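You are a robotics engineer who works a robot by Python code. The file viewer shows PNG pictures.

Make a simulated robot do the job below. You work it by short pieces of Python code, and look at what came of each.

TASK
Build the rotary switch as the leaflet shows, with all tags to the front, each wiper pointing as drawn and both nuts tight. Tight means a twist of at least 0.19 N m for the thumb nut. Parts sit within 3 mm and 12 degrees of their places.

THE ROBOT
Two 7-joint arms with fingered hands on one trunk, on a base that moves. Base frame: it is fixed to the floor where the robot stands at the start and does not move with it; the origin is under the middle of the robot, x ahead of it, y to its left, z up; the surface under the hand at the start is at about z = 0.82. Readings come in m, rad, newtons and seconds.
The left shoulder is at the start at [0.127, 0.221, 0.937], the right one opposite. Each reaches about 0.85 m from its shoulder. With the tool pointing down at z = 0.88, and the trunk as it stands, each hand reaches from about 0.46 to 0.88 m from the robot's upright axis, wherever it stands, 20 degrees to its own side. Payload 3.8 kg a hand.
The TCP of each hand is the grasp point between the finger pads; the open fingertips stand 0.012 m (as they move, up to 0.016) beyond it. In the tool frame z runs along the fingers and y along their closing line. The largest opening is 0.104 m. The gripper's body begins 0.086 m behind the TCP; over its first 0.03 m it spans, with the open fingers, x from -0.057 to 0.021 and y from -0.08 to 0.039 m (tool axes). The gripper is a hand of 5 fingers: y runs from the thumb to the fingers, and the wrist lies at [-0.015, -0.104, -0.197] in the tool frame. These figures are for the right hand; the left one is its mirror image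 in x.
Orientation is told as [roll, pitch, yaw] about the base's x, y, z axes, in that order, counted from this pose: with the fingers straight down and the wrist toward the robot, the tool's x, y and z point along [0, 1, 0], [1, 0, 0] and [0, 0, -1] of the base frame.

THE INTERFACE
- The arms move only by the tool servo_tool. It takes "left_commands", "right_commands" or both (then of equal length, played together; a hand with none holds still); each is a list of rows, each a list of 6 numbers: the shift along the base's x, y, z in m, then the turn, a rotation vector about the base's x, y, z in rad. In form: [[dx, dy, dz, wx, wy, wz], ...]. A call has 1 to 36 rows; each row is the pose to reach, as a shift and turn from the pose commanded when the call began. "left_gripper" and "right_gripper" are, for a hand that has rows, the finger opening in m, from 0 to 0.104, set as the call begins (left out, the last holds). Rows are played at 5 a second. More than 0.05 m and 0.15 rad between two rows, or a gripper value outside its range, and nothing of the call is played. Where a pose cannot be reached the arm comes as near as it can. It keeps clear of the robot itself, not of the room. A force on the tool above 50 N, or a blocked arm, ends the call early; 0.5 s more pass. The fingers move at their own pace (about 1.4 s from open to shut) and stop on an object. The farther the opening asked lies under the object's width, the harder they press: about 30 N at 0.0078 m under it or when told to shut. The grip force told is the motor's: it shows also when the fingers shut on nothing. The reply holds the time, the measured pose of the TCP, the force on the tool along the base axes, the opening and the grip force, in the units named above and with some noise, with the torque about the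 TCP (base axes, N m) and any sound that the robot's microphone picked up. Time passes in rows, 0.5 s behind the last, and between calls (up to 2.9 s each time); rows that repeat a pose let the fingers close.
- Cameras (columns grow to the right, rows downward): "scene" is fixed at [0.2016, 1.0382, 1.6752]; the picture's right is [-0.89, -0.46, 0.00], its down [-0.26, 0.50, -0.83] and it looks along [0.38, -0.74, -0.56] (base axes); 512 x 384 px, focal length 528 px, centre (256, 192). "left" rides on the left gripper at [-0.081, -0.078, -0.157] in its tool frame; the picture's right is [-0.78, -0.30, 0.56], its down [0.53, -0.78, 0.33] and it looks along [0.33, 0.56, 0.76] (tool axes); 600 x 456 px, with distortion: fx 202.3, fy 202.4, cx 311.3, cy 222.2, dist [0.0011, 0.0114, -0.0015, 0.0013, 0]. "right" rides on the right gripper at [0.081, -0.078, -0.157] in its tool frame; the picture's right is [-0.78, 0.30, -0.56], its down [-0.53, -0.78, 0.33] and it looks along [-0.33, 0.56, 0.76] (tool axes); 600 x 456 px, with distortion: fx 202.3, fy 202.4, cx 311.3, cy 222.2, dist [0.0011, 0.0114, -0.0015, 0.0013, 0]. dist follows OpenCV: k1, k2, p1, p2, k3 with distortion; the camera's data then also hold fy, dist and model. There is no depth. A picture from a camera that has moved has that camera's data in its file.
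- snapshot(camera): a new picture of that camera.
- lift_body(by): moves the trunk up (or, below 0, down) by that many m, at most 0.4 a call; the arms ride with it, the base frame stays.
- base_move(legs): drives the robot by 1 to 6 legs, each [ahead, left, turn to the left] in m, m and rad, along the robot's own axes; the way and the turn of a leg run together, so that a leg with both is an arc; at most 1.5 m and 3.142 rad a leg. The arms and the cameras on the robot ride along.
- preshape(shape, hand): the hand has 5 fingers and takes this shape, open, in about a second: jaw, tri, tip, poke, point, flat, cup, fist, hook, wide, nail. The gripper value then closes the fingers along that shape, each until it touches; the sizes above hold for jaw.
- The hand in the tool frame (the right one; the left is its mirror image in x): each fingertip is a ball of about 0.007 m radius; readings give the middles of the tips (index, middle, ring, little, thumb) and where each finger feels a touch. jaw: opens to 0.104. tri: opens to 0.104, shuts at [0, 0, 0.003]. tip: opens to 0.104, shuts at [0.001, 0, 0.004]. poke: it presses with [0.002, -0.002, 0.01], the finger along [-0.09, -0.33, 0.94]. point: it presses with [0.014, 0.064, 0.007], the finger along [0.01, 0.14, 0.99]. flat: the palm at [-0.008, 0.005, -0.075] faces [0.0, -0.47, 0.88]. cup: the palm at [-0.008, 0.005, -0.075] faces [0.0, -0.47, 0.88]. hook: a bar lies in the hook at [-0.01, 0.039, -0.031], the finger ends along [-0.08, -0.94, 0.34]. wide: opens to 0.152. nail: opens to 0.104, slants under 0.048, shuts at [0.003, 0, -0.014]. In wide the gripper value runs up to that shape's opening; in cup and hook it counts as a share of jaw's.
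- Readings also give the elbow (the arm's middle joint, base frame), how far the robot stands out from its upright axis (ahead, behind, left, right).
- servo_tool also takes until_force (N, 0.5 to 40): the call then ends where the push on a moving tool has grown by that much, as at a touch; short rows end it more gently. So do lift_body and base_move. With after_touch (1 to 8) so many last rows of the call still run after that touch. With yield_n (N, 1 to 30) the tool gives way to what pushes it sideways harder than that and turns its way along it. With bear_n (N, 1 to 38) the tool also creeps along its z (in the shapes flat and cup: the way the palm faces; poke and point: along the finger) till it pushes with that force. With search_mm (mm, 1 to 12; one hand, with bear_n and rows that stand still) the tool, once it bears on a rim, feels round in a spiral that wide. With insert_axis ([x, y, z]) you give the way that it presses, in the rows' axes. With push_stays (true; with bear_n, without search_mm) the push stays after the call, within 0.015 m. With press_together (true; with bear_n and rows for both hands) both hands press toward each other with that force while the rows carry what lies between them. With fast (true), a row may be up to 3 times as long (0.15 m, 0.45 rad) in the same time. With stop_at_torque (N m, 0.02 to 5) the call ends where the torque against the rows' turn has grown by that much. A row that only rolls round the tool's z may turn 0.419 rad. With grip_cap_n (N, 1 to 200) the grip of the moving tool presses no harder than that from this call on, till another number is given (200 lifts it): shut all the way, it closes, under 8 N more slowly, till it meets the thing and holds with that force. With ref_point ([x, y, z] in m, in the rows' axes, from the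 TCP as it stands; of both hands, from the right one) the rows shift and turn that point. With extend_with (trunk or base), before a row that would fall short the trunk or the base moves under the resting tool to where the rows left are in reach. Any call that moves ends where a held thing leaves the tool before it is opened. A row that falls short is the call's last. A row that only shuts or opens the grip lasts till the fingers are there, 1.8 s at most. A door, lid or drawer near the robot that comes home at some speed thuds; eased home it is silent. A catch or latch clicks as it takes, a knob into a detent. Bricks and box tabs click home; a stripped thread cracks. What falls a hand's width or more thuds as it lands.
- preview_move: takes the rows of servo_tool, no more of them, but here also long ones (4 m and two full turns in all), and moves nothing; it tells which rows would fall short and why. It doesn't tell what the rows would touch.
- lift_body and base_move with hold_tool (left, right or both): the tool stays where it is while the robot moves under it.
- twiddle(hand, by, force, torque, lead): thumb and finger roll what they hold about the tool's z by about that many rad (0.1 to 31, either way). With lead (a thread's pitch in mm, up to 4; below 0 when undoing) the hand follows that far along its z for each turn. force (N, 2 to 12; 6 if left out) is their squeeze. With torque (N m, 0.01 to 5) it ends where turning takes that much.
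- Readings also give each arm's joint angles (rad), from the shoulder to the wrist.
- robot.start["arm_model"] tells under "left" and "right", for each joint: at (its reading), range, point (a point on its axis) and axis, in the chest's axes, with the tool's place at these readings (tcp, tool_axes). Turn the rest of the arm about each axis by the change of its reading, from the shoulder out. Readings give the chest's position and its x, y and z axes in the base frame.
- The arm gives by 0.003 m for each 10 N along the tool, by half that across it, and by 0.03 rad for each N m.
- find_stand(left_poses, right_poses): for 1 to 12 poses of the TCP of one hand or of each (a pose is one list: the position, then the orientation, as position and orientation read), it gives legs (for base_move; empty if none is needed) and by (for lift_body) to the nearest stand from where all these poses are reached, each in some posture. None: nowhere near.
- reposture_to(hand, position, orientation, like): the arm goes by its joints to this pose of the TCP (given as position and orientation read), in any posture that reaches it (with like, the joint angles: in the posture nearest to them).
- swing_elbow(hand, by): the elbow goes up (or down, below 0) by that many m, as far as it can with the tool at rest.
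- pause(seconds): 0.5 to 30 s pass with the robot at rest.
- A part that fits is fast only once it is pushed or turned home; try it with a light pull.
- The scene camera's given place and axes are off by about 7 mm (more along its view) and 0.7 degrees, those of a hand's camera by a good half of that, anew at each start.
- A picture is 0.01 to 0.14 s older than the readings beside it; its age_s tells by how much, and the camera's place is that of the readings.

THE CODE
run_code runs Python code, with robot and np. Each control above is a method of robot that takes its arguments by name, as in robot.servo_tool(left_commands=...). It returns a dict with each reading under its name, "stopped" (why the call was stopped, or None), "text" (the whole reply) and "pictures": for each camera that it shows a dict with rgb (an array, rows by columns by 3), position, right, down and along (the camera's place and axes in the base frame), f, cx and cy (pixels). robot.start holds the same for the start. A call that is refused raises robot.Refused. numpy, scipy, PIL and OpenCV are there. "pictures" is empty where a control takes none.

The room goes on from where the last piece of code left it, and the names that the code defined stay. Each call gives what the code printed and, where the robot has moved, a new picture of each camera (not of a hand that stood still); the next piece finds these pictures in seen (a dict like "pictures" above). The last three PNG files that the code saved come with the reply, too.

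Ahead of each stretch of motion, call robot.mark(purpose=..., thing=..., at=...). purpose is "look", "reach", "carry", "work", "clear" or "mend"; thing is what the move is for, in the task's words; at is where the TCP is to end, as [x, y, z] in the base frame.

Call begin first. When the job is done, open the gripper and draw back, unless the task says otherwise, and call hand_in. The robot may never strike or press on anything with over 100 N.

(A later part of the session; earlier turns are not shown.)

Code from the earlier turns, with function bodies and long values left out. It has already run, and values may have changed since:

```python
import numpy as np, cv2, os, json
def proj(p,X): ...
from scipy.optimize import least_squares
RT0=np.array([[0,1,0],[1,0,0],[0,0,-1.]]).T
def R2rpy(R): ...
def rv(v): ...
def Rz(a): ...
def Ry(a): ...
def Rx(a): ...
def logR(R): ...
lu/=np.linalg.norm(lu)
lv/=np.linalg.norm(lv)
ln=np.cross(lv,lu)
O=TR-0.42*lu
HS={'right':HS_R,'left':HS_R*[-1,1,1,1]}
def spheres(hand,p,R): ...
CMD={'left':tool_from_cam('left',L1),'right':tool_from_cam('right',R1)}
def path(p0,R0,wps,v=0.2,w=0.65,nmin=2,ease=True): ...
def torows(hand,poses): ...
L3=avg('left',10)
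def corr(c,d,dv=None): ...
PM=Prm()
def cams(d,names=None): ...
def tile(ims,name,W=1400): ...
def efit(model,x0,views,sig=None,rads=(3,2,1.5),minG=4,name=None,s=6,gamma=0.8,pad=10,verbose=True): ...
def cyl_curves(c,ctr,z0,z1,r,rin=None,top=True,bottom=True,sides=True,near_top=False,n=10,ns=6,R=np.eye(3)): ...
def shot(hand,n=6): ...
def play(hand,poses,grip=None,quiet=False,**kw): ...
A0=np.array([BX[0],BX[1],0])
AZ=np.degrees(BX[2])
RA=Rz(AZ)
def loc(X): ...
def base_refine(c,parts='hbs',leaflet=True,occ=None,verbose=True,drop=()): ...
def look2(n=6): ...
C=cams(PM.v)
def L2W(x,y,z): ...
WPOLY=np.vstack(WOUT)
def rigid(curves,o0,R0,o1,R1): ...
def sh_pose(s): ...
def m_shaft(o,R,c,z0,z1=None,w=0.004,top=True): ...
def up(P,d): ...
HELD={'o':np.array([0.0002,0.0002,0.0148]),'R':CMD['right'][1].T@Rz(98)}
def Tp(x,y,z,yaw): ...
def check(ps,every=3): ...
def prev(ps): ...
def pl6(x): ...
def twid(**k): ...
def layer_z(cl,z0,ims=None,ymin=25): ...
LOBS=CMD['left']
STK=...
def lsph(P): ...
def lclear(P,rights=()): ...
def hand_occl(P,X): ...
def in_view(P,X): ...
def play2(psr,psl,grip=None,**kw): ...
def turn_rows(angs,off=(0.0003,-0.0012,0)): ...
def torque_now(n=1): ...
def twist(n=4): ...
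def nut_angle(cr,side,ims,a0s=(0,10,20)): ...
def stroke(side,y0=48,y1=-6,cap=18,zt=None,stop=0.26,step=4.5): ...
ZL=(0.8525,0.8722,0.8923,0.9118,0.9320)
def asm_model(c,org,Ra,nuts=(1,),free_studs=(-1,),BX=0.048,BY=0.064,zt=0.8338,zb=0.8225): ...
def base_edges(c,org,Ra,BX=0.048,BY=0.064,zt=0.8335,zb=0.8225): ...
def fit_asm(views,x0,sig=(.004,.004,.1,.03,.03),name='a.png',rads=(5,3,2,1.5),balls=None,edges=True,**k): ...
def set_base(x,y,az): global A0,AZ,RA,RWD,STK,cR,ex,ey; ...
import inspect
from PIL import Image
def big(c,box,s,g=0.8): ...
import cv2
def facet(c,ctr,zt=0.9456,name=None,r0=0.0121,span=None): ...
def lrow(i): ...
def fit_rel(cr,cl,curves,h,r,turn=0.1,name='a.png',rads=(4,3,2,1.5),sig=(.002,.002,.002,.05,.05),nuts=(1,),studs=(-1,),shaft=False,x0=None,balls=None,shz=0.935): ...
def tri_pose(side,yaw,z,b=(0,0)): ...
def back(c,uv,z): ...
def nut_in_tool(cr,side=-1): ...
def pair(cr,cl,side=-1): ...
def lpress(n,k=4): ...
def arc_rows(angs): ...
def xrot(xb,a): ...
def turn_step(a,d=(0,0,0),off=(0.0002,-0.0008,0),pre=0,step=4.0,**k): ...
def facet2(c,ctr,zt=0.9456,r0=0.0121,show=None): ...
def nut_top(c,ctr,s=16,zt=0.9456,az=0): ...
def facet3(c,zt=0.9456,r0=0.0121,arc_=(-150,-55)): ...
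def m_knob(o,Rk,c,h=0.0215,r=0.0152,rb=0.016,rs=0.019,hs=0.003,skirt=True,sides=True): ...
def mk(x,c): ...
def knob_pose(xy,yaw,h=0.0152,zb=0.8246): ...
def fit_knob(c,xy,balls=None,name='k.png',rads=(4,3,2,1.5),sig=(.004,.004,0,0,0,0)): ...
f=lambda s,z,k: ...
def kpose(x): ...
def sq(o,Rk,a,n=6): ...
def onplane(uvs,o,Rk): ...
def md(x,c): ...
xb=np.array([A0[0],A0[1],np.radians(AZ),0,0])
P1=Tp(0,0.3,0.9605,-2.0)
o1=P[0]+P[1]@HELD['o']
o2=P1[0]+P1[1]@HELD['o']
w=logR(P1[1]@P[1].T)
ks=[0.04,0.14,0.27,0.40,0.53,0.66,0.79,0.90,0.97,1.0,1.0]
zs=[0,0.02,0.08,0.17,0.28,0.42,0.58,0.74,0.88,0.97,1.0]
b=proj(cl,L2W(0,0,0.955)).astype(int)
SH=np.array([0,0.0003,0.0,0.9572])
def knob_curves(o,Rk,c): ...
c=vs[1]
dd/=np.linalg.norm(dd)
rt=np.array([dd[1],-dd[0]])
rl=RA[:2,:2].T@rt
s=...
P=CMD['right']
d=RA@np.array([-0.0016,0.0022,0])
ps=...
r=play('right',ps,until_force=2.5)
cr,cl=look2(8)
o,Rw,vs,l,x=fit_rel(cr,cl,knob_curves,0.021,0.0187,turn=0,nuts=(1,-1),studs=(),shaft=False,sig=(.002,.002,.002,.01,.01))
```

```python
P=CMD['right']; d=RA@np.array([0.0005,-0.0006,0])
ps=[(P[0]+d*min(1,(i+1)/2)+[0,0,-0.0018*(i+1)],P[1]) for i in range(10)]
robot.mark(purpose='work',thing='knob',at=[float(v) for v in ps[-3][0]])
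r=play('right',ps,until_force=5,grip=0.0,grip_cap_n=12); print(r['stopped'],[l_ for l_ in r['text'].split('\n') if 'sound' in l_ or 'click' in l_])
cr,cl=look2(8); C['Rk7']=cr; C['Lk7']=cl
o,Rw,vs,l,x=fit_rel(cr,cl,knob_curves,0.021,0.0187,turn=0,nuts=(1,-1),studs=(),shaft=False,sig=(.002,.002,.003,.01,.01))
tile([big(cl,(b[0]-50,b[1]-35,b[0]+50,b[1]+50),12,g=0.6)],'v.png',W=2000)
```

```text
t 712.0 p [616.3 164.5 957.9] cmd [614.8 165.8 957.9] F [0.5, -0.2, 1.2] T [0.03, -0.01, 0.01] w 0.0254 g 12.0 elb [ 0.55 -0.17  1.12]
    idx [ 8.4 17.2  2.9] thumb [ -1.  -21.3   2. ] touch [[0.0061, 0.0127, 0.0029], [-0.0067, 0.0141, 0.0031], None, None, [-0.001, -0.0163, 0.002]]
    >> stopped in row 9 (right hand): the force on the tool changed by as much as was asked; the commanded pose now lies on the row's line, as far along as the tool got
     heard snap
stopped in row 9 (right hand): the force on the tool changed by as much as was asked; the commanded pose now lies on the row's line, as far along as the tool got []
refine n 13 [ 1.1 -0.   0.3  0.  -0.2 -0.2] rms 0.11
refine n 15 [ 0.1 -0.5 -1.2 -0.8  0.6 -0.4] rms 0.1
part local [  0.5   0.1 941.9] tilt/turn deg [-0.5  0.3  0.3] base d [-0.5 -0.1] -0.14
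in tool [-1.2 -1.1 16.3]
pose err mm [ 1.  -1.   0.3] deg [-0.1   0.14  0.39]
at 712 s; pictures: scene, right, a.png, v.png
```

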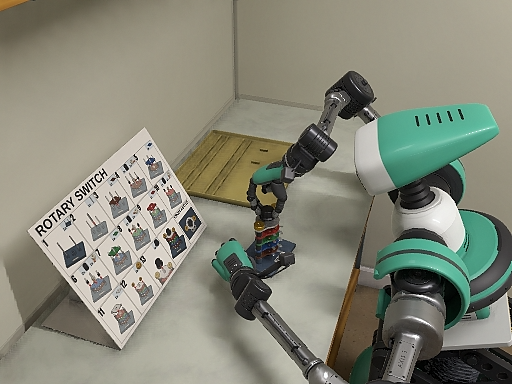

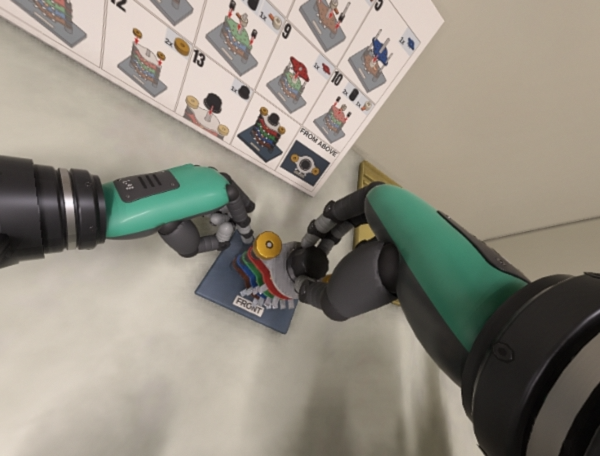

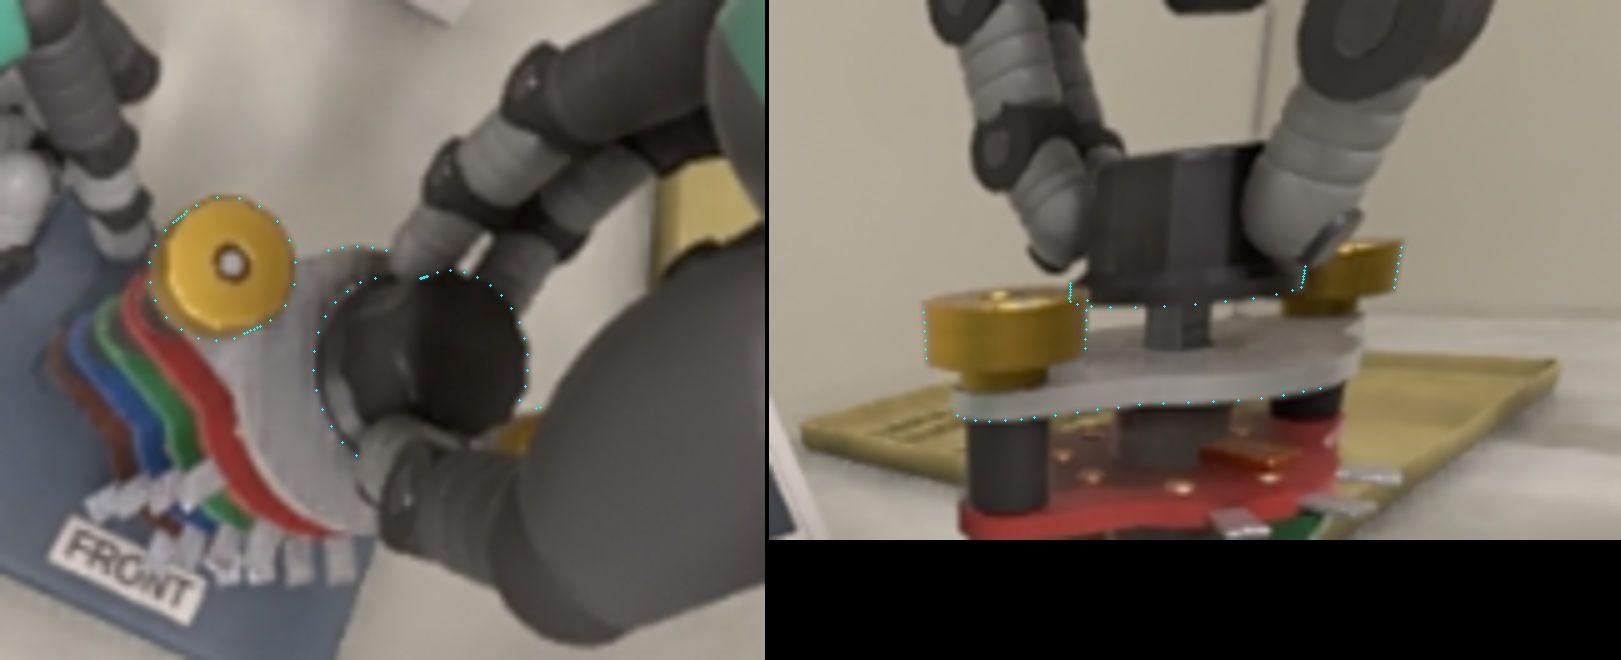

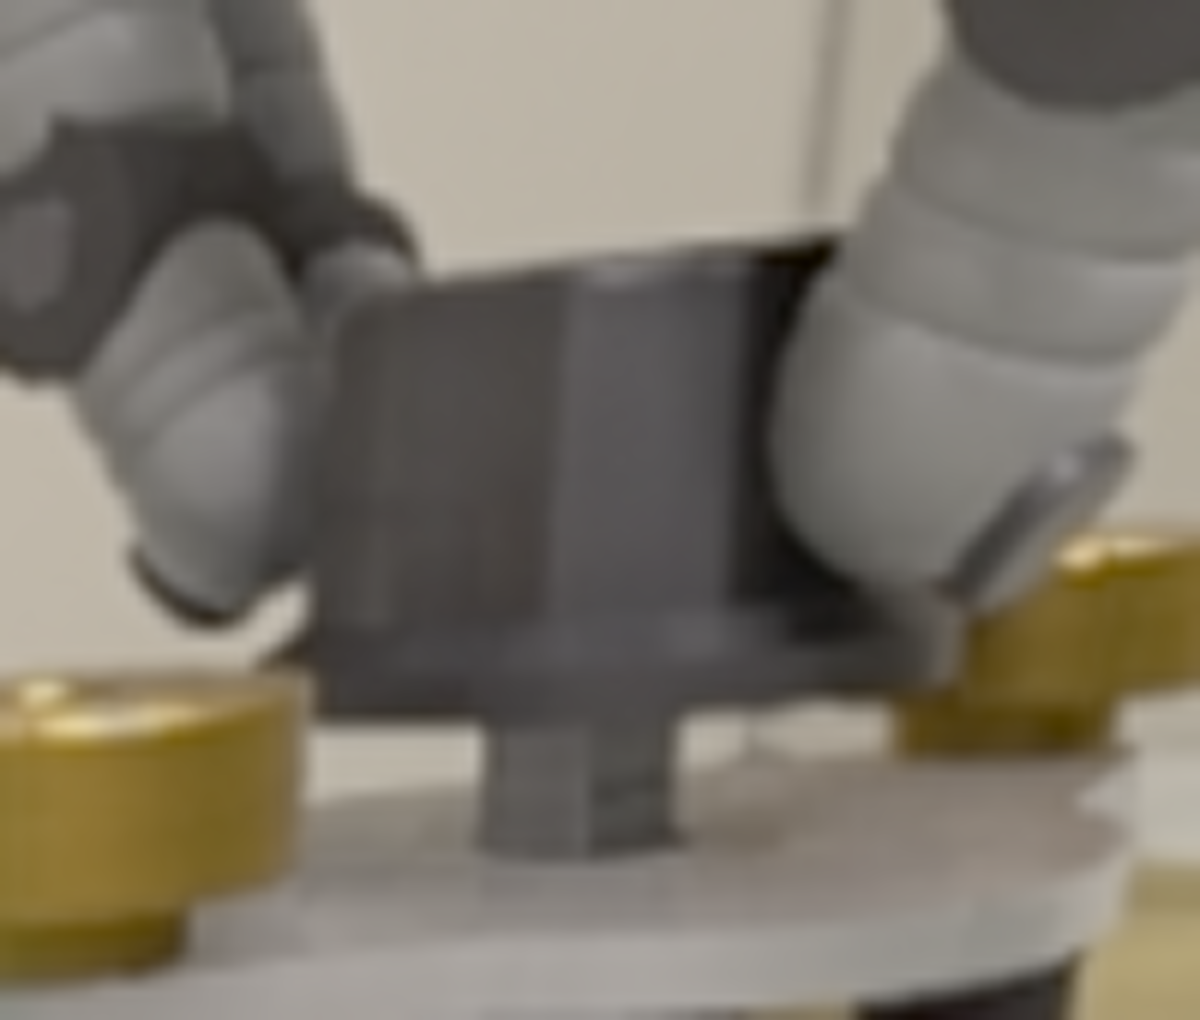

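```python
pl=PM.v['lfpl']
def lfp(u,v): u=np.asarray(u)[...,None]; v=np.asarray(v)[...,None]; return O+u*lu+v*lv+(pl[0]+pl[1]*u+pl[2]*v)*ln
c=base_refine(C['Rn5'],verbose=False)
uvc=least_squares(lambda q:proj(c,lfp(q[0],q[1]))-np.array([160,100]),[0.1,0.],x_scale=.01).x; print(uvc,lu,lv)
res=0.0001; g=np.arange(-0.042,0.042,res); sg=1 if lv[2]>0 else -1; su=1 if lu[1]<0 else -1
U,V=np.meshgrid(uvc[0]+su*g,uvc[1]-sg*g); ims=[]
for c in (c,base_refine(C['Rn9'],verbose=False)):
    u=proj(c,lfp(U,V)).astype(np.float32); I=cv2.remap(c['f32'],u[...,0],u[...,1],cv2.INTER_CUBIC); ims.append(Image.fromarray((np.clip(I/255,0,1)**0.7*255).astype(np.uint8)))
tile(ims,'l.png',W=1800)
```

```text
[0.2832 0.2477] [ 0.1465 -0.9892  0.    ] [-0.5228 -0.0775 -0.8489]
Traceback (most recent call last):
  File "code351", line 7, in <module>
    for c in (c,base_refine(C['Rn9'],verbose=False)):
                ~~~~~~~~~~~^^^^^^^^^^^^^^^^^^^^^^^^
  File "code71", line 13, in base_refine
    X,U,K=leaf_pts(c)
          ~~~~~~~~^^^
  File "code69", line 4, in leaf_pts
    Cr=cams(PM.v,[ref])[ref]
       ~~~~^^^^^^^^^^^^
  File "code27", line 58, in cams
    def cams(d,names=None): return {k:corr(c,d['m_'+c['hand']],d.get('v_'+k)) for k,c in V.items() if names is None or k in names}
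                                                                                         ^^^^^^^
AttributeError: 'numpy.ndarray' object has no attribute 'items'. Did you mean: 'item'?
at 712 s; pictures: none, as the robot has not moved
```

```python
Ug,Vg=U,V
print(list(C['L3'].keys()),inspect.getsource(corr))
import gc
cand=[o_ for o_ in gc.get_objects() if isinstance(o_,dict) and 'L3' in o_ and isinstance(o_['L3'],dict) and 'f32' in o_['L3']]
for o_ in cand: print(len(o_),list(o_)[:8],o_['L3']['position'],o_ is C)
print(PM.v.get('v_L3'),PM.v['m_left'])
```

```text
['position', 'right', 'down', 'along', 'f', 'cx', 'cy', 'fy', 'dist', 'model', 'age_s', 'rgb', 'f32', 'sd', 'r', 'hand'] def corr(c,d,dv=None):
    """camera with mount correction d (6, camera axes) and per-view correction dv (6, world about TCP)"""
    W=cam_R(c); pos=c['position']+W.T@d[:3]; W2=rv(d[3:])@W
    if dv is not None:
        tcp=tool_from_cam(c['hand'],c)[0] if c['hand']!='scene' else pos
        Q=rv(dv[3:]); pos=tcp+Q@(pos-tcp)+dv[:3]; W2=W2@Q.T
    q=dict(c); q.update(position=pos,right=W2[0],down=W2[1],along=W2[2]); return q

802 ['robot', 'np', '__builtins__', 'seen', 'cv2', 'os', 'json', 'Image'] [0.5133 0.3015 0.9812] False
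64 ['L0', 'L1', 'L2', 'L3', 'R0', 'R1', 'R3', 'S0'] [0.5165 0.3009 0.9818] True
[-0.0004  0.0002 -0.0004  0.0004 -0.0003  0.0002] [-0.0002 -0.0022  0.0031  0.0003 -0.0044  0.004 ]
at 712 s; pictures: none, as the robot has not moved
```

```python
V={k:C[k] for k in C if 'v_'+k in PM.v}; print(list(V),cams(PM.v,['L3'])['L3']['position'])
ims=[]
for c in (base_refine(C['Rn5']),base_refine(C['Rn9'])):
    u=proj(c,lfp(Ug,Vg)).astype(np.float32); I=cv2.remap(c['f32'],u[...,0],u[...,1],cv2.INTER_CUBIC); ims.append(Image.fromarray((np.clip(I/255,0,1)**0.7*255).astype(np.uint8)))
tile(ims,'l.png',W=1800)
```

```text
['L0', 'L1', 'L2', 'L3', 'R0', 'R1', 'R3', 'R5', 'R6', 'R17', 'L4', 'R18', 'R12', 'R9'] [0.5196 0.3003 0.9824]
refine n 7 [ 2.  -1.2 -0.  -0.9 -0.3 -0.8] rms 0.14
refine n 5 [ 2.5 -1.3  0.2 -0.9 -0.6 -0.7] rms 0.14
at 712 s; pictures: l.png
```

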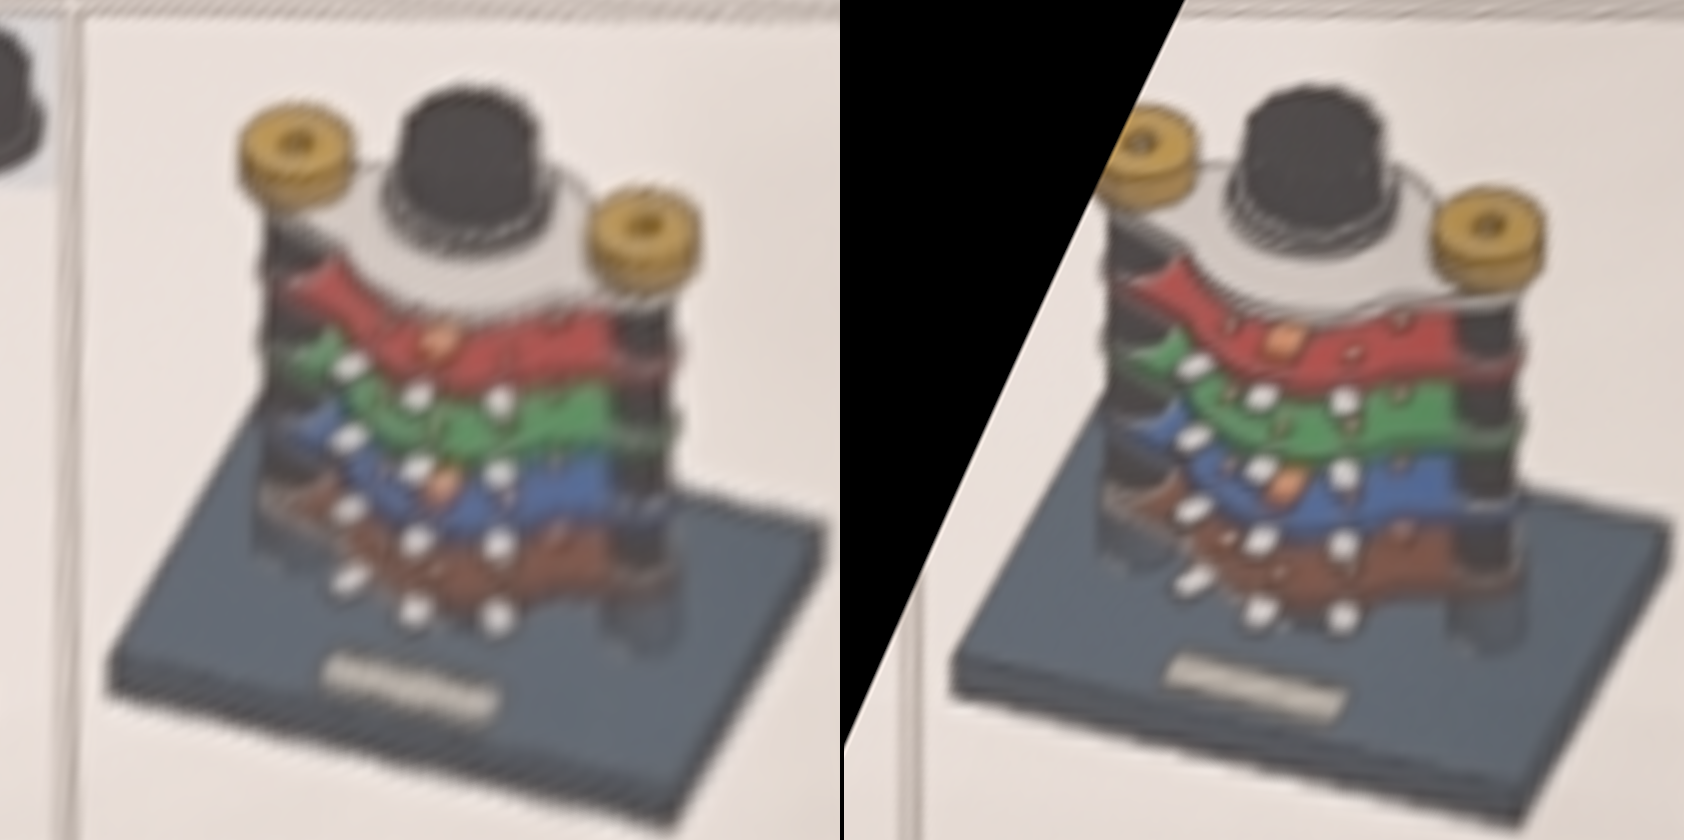

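```python
V={'L3':L3}; print(cams(PM.v,['L3'])['L3']['position'],C['L3']['position'])
cl=base_refine(shot('left',24)); C['Lk8']=cl
x=fit_asm([cl],xb,sig=(.003,.003,.05,0,0),edges=True,rads=(3,2,1.5),nuts=(1,-1),free_studs=(),name=None); xl=x.copy()
tile([big(cl,(325,165,455,295),12,g=0.55)],'v.png',W=2000)
```

```text
[0.5165 0.3009 0.9818] [0.5165 0.3009 0.9818]
refine n 15 [ 0.1 -0.5 -1.2 -0.8  0.6 -0.4] rms 0.1
base [614.3 163.3] az -2.17 tilt [0. 0.] moved mm [-22.1  12.6] turned -22.7
at 712 s; pictures: v.png
```

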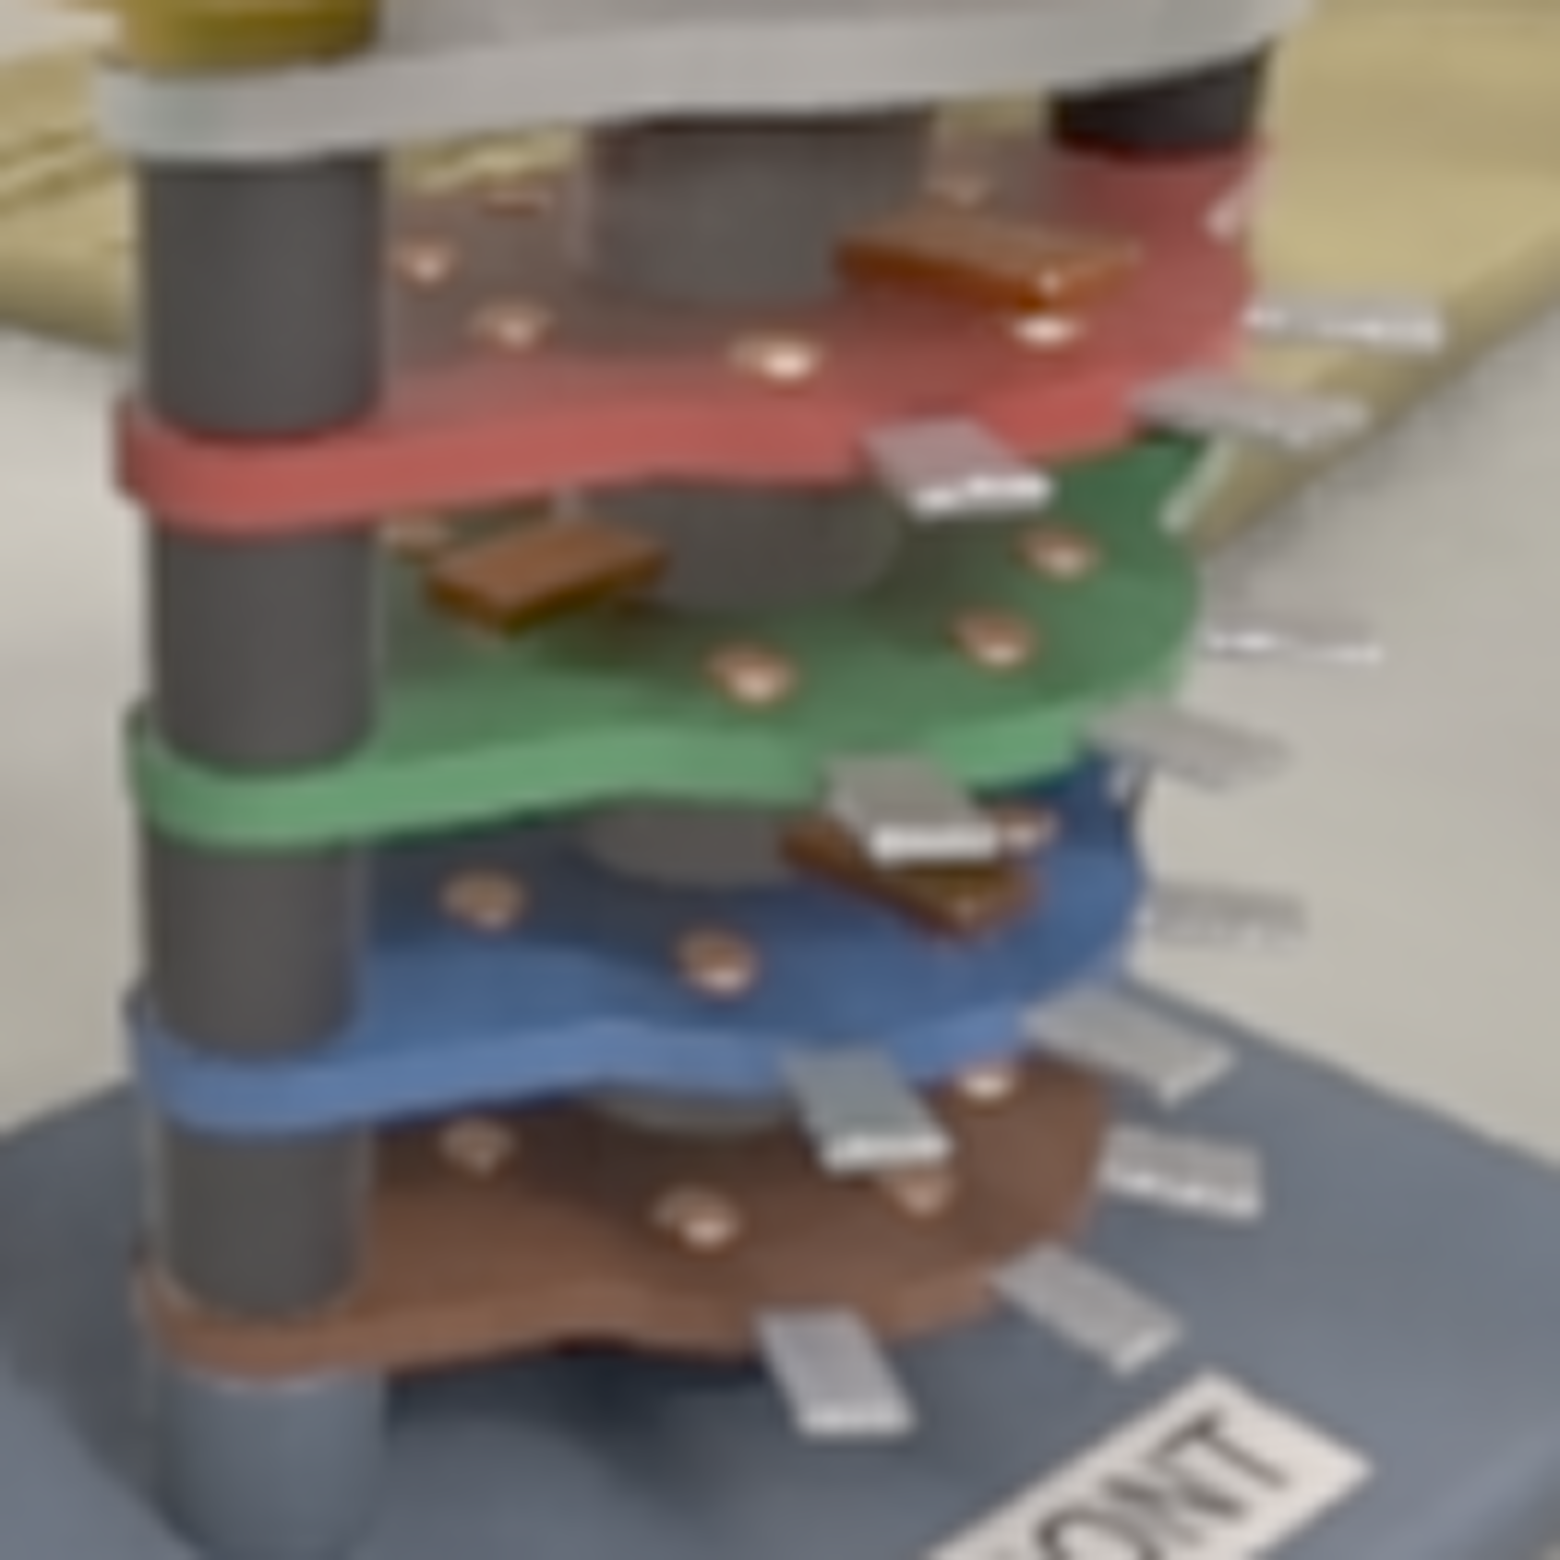

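```python
org=np.r_[xl[:2],0]; Ra=rv([0,0,xl[2]])
px=lambda P:np.array(P,float)/12+[324.5,164.5]
W_={'red':(ZL[3],180,[((23,-1),(1050,280)),((23,1),(1135,252)),((9.5,-1),(838,245)),((9.5,1),(925,210))]),
    'green':(ZL[2],90,[((23,-1),(428,578)),((23,1),(510,598)),((9.5,1),(668,555)),((9.5,-1),(585,520))]),
    'blue':(ZL[1],180,[((23,-1),(965,908)),((23,1),(1035,880)),((9.5,-1),(783,840))])}
for k,(z,a0,pts) in W_.items():
    def F(q):
        R_=Ra@Rz(a0+q[0]); X=np.array([org+Ra@np.r_[q[2:4],0]/1000+[0,0,z+q[1]/1000]+R_@np.array([(a if a<20 else q[4])/1000,s_*0.0036,0]) for (a,s_),_ in pts])
        return np.r_[((proj(cl,X)-px([p_ for _,p_ in pts]))/0.5).ravel(),(q[1]-4)/1.5,q[2:4]/0.7,(q[4]-23)/1]
    o_=least_squares(F,[0,4,0,0,23]); print(k,'off deg %.1f'%o_.x[0],o_.x[1:].round(1),'cost',round(o_.cost,1),'sd',np.sqrt(np.linalg.inv(o_.jac.T@o_.jac)[0,0]).round(1))
```

```text
red off deg 0.0 [ 4.9  0.   0.  23. ] cost 1.4 sd 2.1
green off deg -1.7 [ 4.3 -0.  -0.1 22.8] cost 1.8 sd 2.0
blue off deg 1.7 [ 4.2  0.3  0.1 22.6] cost 1.1 sd 2.3
at 712 s; pictures: none, as the robot has not moved
```

```python
P=CMD['right']; PK=P
r=play('right',[up(P,d_) for d_ in (0.0007,0.0014,0.0021,0.0028,0.0028,0.0028)],until_force=4.0); print(r['stopped'],r.get('right_mean force'))
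twist(1)
cr,cl=look2(10); C['Lk9']=cl
o,Rw,vs,l,x=fit_rel(cr,cl,knob_curves,0.021,0.0187,turn=0,nuts=(1,-1),studs=(),shaft=False,sig=(.002,.002,.003,.01,.01),name=None)
tile([big(c_,(335,110,445,290),8,g=0.6) for c_ in (C['Lk8'],cl)],'v.png',W=2000)
```

```text
t 713.4 p [613.5 162.7 959.8] cmd [614.8 165.8 960.7] F [0.14, 0.56, -0.27] T [0.0, -0.03, 0.0] w 0.025 g 11.3 elb [ 0.55 -0.18  1.12]
    idx [ 8.4 17.2  2.9] thumb [  0.  -21.3   2.5] touch [[0.0059, 0.0131, 0.0036], [-0.0067, 0.0136, 0.0025], None, None, [-0.0004, -0.0159, 0.0031]]
None [0.14, 0.56, -0.27]
torque [-0.01] mean [ 0.03 -0.03 -0.01] F [-0.31, -0.3, -0.78] g 12.3 [[8.4, 17.2, 2.9], [0.0, -21.3, 2.5]]
refine n 13 [ 0.4  0.2 -1.4 -0.1  1.4  0.1] rms 0.12
refine n 15 [-0.  -0.5 -0.7 -0.7  0.5 -0.5] rms 0.1
part local [ -0.5  -0.6 943.3] tilt/turn deg [-0.3 -0.   0.2] base d [-0.3 -0.1] -0.2
Traceback (most recent call last):
  File "code356", line 5, in <module>
    o,Rw,vs,l,x=fit_rel(cr,cl,knob_curves,0.021,0.0187,turn=0,nuts=(1,-1),studs=(),shaft=False,sig=(.002,.002,.003,.01,.01),name=None)
                ~~~~~~~^^^^^^^^^^^^^^^^^^^^^^^^^^^^^^^^^^^^^^^^^^^^^^^^^^^^^^^^^^^^^^^^^^^^^^^^^^^^^^^^^^^^^^^^^^^^^^^^^^^^^^^^^^^^^^^
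  File "code307", line 29, in fit_rel
    show2(*vs,lambda c:[q[~hide(x,c,t,q)] for t,q in model(x,c,x,c) if (~hide(x,c,t,q)).any()],name=name,sr=8,sl=7)
    ~~~~~^^^^^^^^^^^^^^^^^^^^^^^^^^^^^^^^^^^^^^^^^^^^^^^^^^^^^^^^^^^^^^^^^^^^^^^^^^^^^^^^^^^^^^^^^^^^^^^^^^^^^^^^^^
  File "code89", line 11, in show2
    tile(ims,name,W=1900)
    ~~~~^^^^^^^^^^^^^^^^^
  File "code28", line 24, in tile
    out.save(name)
    ~~~~~~~~^^^^^^
ValueError: unknown file extension:
at 714 s; pictures: scene
```

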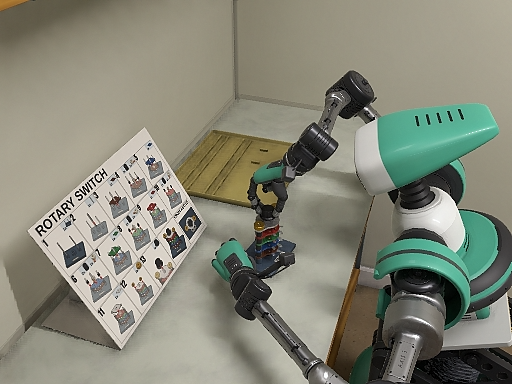

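```python
a_,b_=C['Lk8'],C['Lk9']
box=(335,105,450,290)
D=np.clip(128+6*(b_['f32']-a_['f32']),0,255); cD=dict(b_); cD['f32']=D
tile([big(c_,box,5.5,g=0.6) for c_ in (a_,b_)]+[big(cD,box,5.5,g=1)],'v.png',W=2000)
```

```text
at 714 s; pictures: v.png
```

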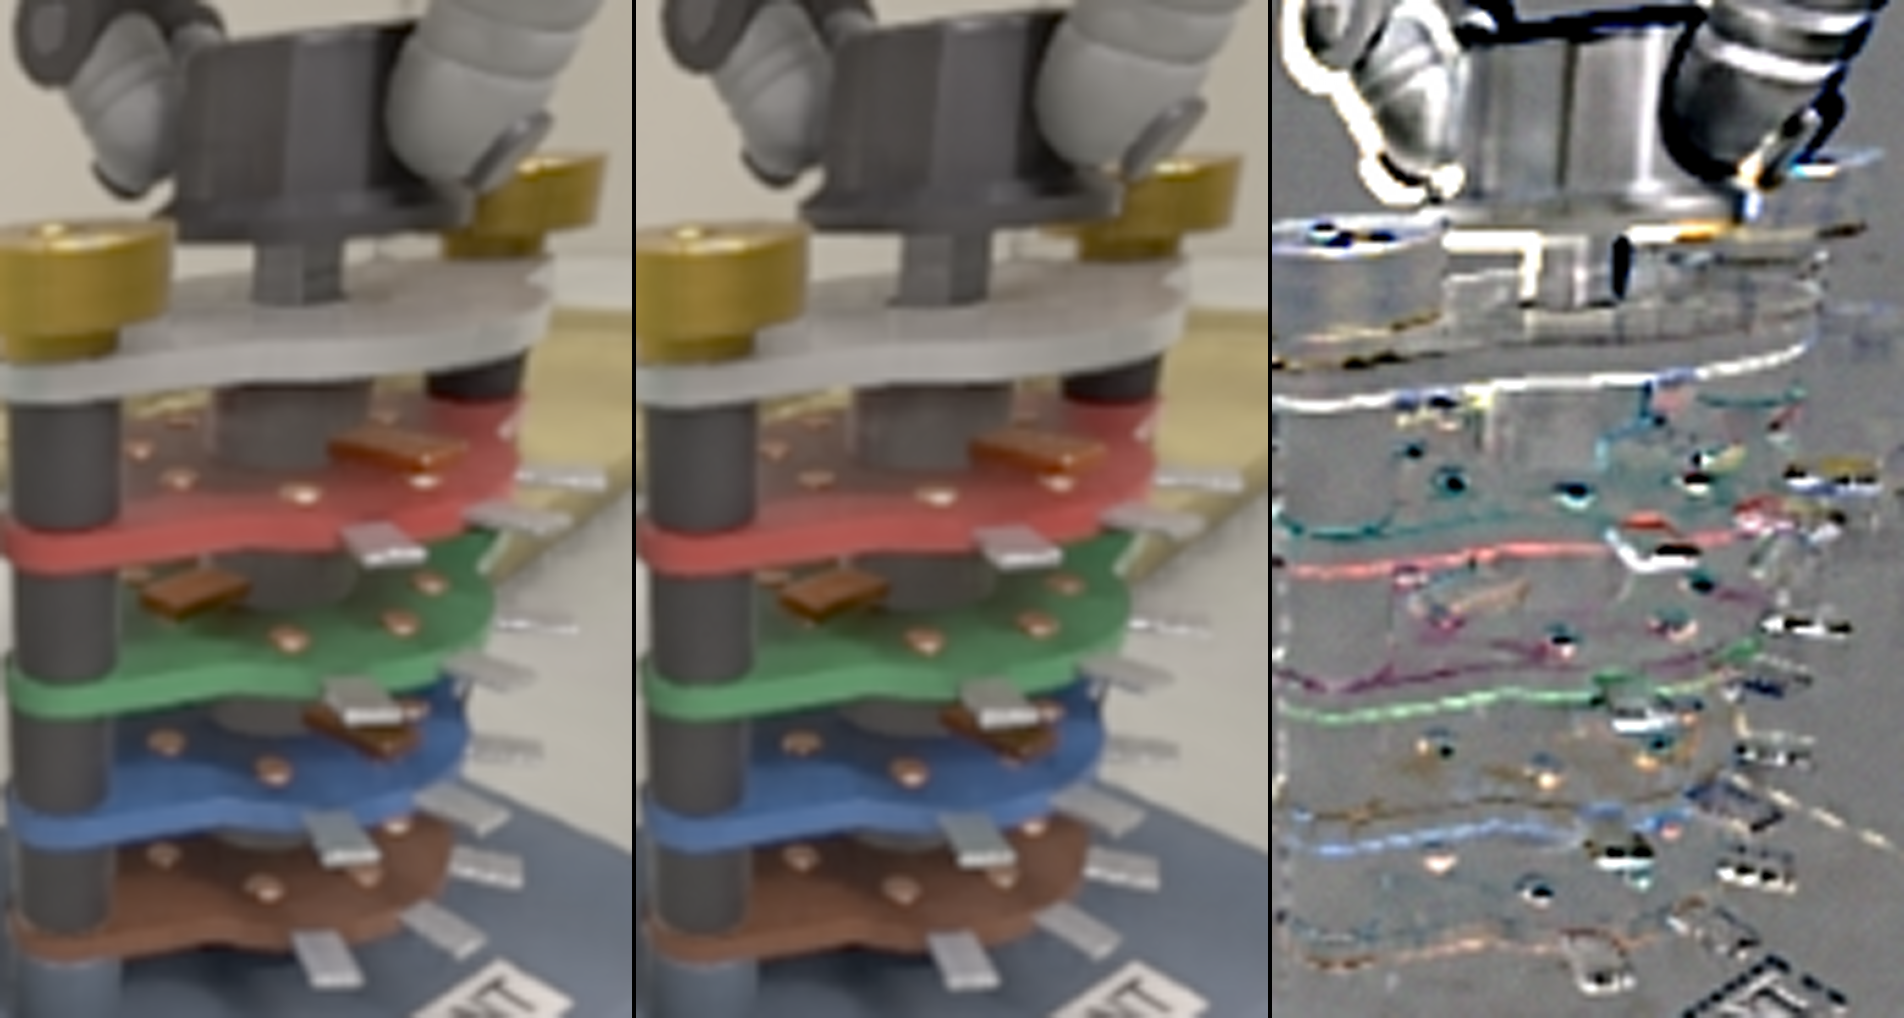

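```python
P=CMD['right']; d=RA@np.array([0.0004,0.0005,0])
ps=[(P[0]+d*min(1,(i+1)/2)+[0,0,-0.001*(i+1)],P[1]) for i in range(9)]
r=play('right',ps,until_force=9,grip=0.0,grip_cap_n=16); print(r['stopped'],r.get('heard'))
twist(1)
cr,cl=look2(10); C['Lk10']=cl
o,Rw,vs,l,x=fit_rel(cr,cl,knob_curves,0.021,0.0187,turn=0,nuts=(1,-1),studs=(),shaft=False,sig=(.002,.002,.003,.01,.01),name='a.png')
tile([big(c_,(335,105,450,200),8,g=0.6) for c_ in (C['Lk8'],cl)],'v.png',W=2000)
```

```text
t 715.9 p [615.4 164.8 957.8] cmd [615.2 166.3 957.8] F [0.4, -0.5, 1.2] T [0.0, -0.01, 0.01] w 0.0235 g 16.2 elb [ 0.55 -0.17  1.12]
    idx [ 8.7 17.6  4. ] thumb [  0.  -21.3   2.5] touch [[0.0067, 0.0129, 0.0043], [-0.007, 0.0141, 0.0025], None, None, [-0.0004, -0.0155, 0.0022]]
    >> stopped in row 7 (right hand): the force on the tool changed by as much as was asked; the commanded pose now lies on the row's line, as far along as the tool got
stopped in row 7 (right hand): the force on the tool changed by as much as was asked; the commanded pose now lies on the row's line, as far along as the tool got None
torque [0.05] mean [0.02 0.03 0.05] F [-0.01, -0.24, 2.66] g 16.0 [[8.7, 17.6, 4.0], [0.0, -21.3, 2.5]]
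refine n 13 [ 0.2  0.   0.5  0.5 -0.5 -0.3] rms 0.09
refine n 15 [ 0.1 -0.5 -0.8 -0.7  0.4 -0.5] rms 0.11
part local [ -0.1   0.6 941.9] tilt/turn deg [-0.4  0.1  0.2] base d [-0.2 -0.1] -0.21
in tool [-0.6 -0.9 16.6]
pose err mm [ 0.1 -1.6  0.7] deg [-0.18  0.21  0.35]
at 716 s; pictures: scene, a.png, v.png
```

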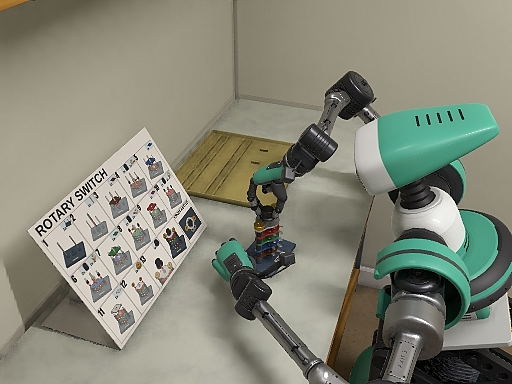

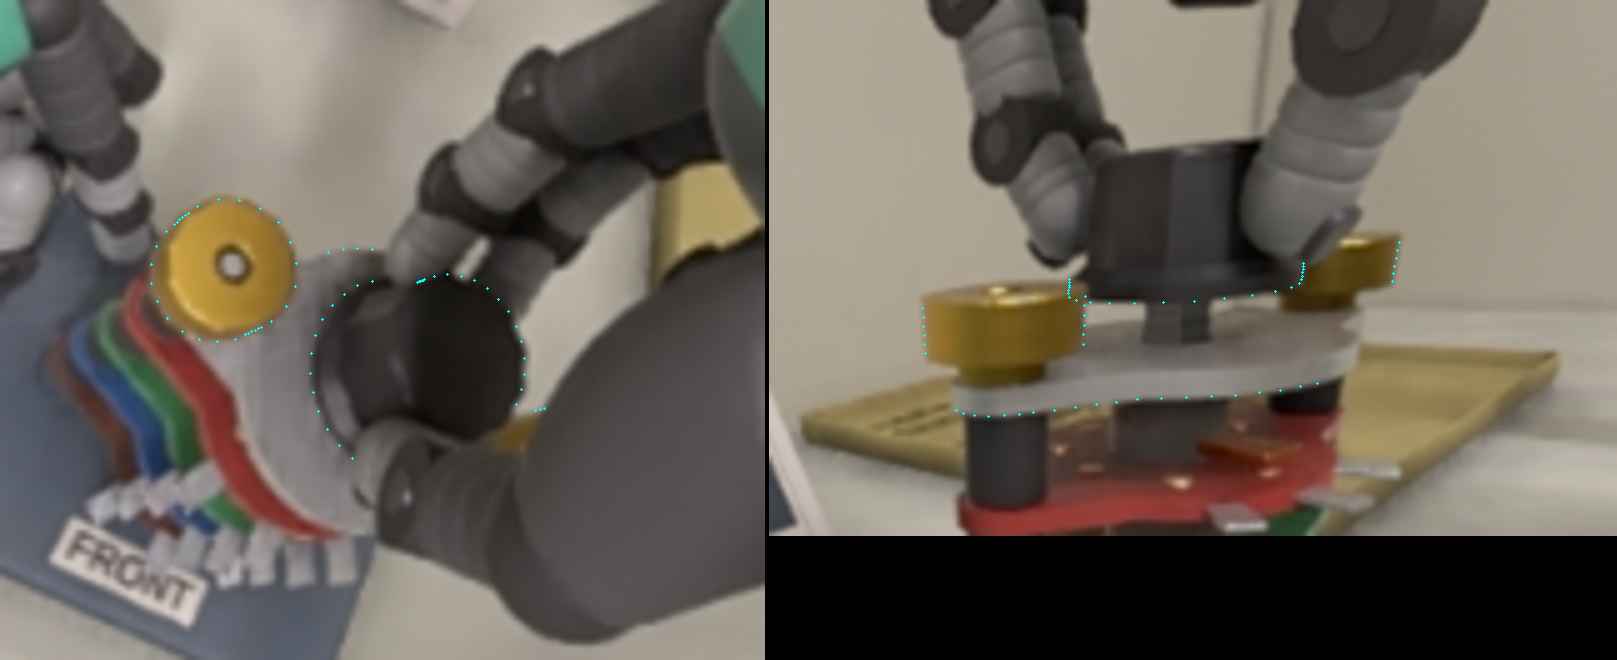

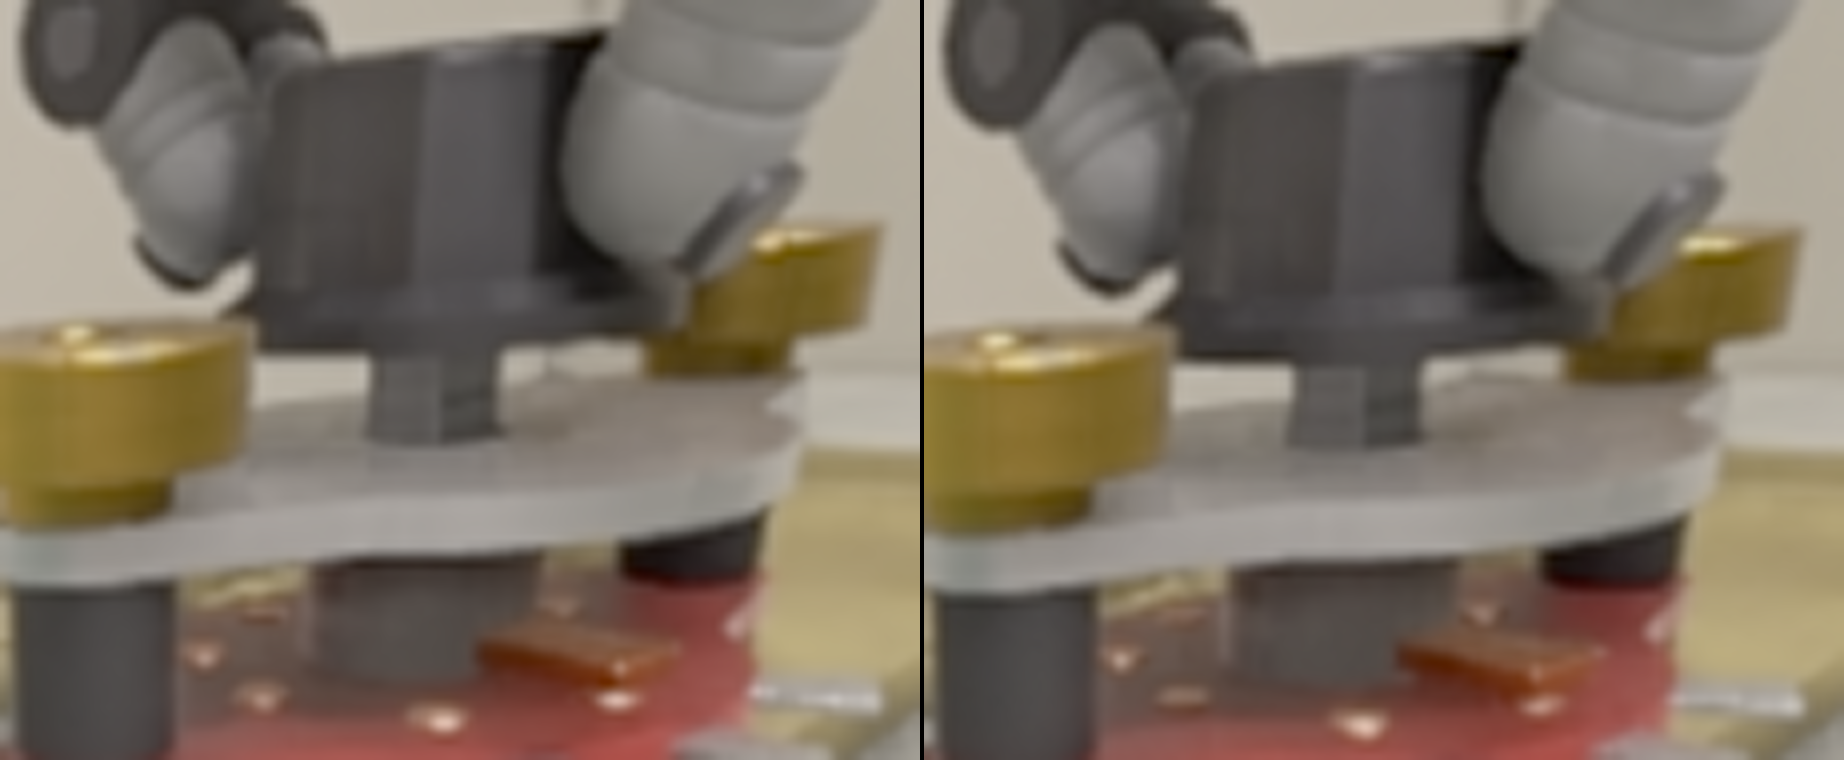

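```python
Mx=np.diag([1,-1,1.]); Sx=np.diag([-1,1,1.])
RO=Mx@LOBS[1]@Sx; print(np.degrees(R2rpy(RO)).round(1))
def cam_at(hand,p,R):
    pos=p+R@np.array([0.081 if hand=='right' else -0.081,-0.078,-0.157]); c0=C['Rk7'] if hand=='right' else C['Lk10']; p0,R0=c0['tool']; Q=R@R0.T
    q=dict(c0); q.update(position=pos,right=Q@c0['right'],down=Q@c0['down'],along=Q@c0['along']); return q
P=CMD['right']
for pe in ([0.665,0.01,0.905],[0.65,0.02,0.91]):
    E=(np.array(pe),RO); q=cam_at('right',*E); print(q['position'].round(3),proj(q,L2W(0,-18,0.857)).round(),proj(q,L2W(0,0,0.96)).round())
    w=logR(RO@P[1].T)
    wps=[up(P,0.012),up(P,0.034),(np.array([0.622,0.115,1.0]),rv(w*0.15)@P[1]),(np.array([0.642,0.04,0.965]),rv(w*0.65)@P[1]),E]
    psr=[P,P]+path(*P,wps,v=0.16,w=0.55); check(psr)
    print('stack clear',[round(float((np.linalg.norm(spheres('right',*k)[0][:,None]-STK[None,:,:3],axis=2)-HS['right'][:,3:4]-STK[None,:,3]).min()),3) for k in psr],'table',min((spheres('right',*k)[0][:,2]-HS['right'][:,3]).min() for k in psr).round(3))
PL=CMD['left']; print(PL[0],LOBS[0]); 
EL=(LOBS[0]+[-0.01,0,0.01],LOBS[1]); wl=logR(EL[1]@PL[1].T)
psl=path(*PL,[(PL[0]+[0.002,0.012,0.012],PL[1]),(PL[0]+[0.012,0.055,0.035],rv(wl*0.35)@PL[1]),EL],v=0.08,w=0.3); print(len(psl),[lclear(k)[:2] for k in psl][::2])
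print(robot.preview_move(left_commands=torows('left',psl))['text'][:200])
```

```text
[ 16. -39.   6.]
[0.493 0.027 0.991] [114. 260.] [112. 110.]
rows 13 min clear 0.101 min margin 0.00 max err 0.0492 end q [ 2.54  0.9  -1.69  2.51  0.71 -1.44  1.82] elbow [ 0.54 -0.37  1.03]
right hand would fall short: row 8, 9, 10, 11, 12, 13 (row 8: the arm would meet the robot's body; short by 0.022 m and 0.087 rad; the last pose is in reach with the trunk moved by 0.15 m; with extend_with the robot looks for a place from which the rows are in reach)
stack clear [0.028, 0.028, 0.034, 0.051, 0.054, 0.048, 0.046, 0.051, 0.06, 0.073, 0.087, 0.094, 0.097] table 0.854
[0.478 0.037 0.996] [144. 262.] [149. 131.]
rows 13 min clear 0.104 min margin 0.00 max err 0.0510 end q [ 2.58  0.81 -1.68  2.51  0.78 -1.5   1.88] elbow [ 0.55 -0.35  1.05]
right hand would fall short: row 8, 9, 10, 11, 12, 13 (row 8: the arm would meet the robot's body; short by 0.023 m and 0.087 rad; the last pose is in reach with the trunk moved by 0.15 m; with extend_with the robot looks for a place from which the rows are in reach)
stack clear [0.028, 0.028, 0.034, 0.051, 0.054, 0.048, 0.046, 0.051, 0.061, 0.071, 0.083, 0.086, 0.087] table 0.859
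[0.6507 0.2149 0.8469] [0.685 0.318 0.895]
13 [(np.float64(0.02), np.float64(0.018)), (np.float64(0.035), np.float64(0.036)), (np.float64(0.058), np.float64(0.052)), (np.float64(0.075), np.float64(0.06)), (np.float64(0.086), np.float64(0.067)), (np.float64(0.095), np.float64(0.072)), (np.float64(0.097), np.float64(0.072))]
every row is in reach
left fingertips at the last pose, as now bent (base frame): [[0.676, 0.312, 0.904], [0.647, 0.341, 0.936], [0.645, 0.359, 0.936], [0.644, 0.372, 0.938], [0.647, 0.325, 0.935]]
at 716 s; pictures: scene
```

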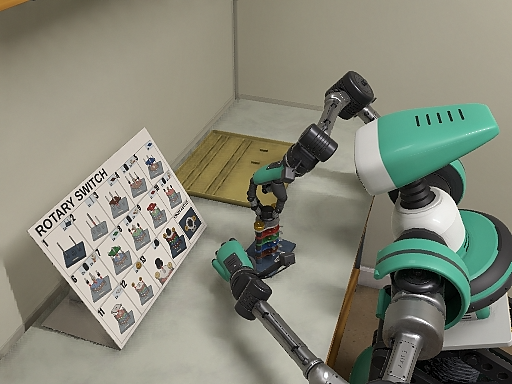

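```python
def inside(xy):
    return cv2.pointPolygonTest((WPOLY*1000).astype(np.float32),(float(xy[1]),float(-xy[0])),True)
def vis(cp):
    l=loc(cp); out=[]
    for t_ in ((-3,-22),(0,-20),(-3,-15)):
        a=np.array([t_[0],t_[1],857.]); d=l-a; m=min(-inside((a+d*(z-857)/d[2])[:2]) for z in (868.2,872.2,888.3,908))
        s=np.clip(((np.array([0,-40])-a[:2])@d[:2])/(d[:2]@d[:2]),0,1); out.append(min(m,np.linalg.norm(a[:2]+s*d[:2]-[0,-40])-5.5))
    return np.round(out,1)
res_=[]
for yaw in (20,35,50,65):
  for pitch in (-20,-30,-40,-50):
    for roll in (0,15):
      R_=Rz(yaw)@Ry(pitch)@Rx(roll)@RT0
      for cx,cy,cz in ((0.50,0.0,0.99),(0.51,-0.01,1.0),(0.52,0.0,0.98),(0.49,-0.02,1.01),(0.50,-0.03,1.0)):
        cp=np.array([cx,cy,cz]); p_=cp-R_@np.array([0.081,-0.078,-0.157]); q=cam_at('right',p_,R_); u=proj(q,L2W(0,-18,0.857))
        S,rr=spheres('right',p_,R_); tb=(S[:,2]-rr).min(); sc=(np.linalg.norm(S[:,None]-STK[None,:,:3],axis=2)-rr[:,None]-STK[None,:,3]).min()
        if tb>0.85 and sc>0.05 and 20<u[0]<275 and 20<u[1]<430: res_.append((yaw,pitch,roll,cp,p_,R_,u.round(),vis(cp),round(tb,3),round(sc,3)))
print(len(res_)); good=[]
for k in res_:
    wps=[up(P,0.034),(np.array([0.622,0.11,1.0]),rv(logR(k[5]@P[1].T)*0.2)@P[1]),(k[4],k[5])]
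    t=prev(path(*P,wps,v=0.2,w=0.6))
    if t.startswith('every'): good.append(k); print(k[:3],k[3],k[4].round(3),k[6:])
```

```text
53
(50, -20, 0) [ 0.49 -0.02  1.01] [0.634 0.025 0.889] (array([239., 185.]), array([ 0.5, -2.7, -1.8]), np.float64(0.855), np.float64(0.05))
at 716 s; pictures: scene
```

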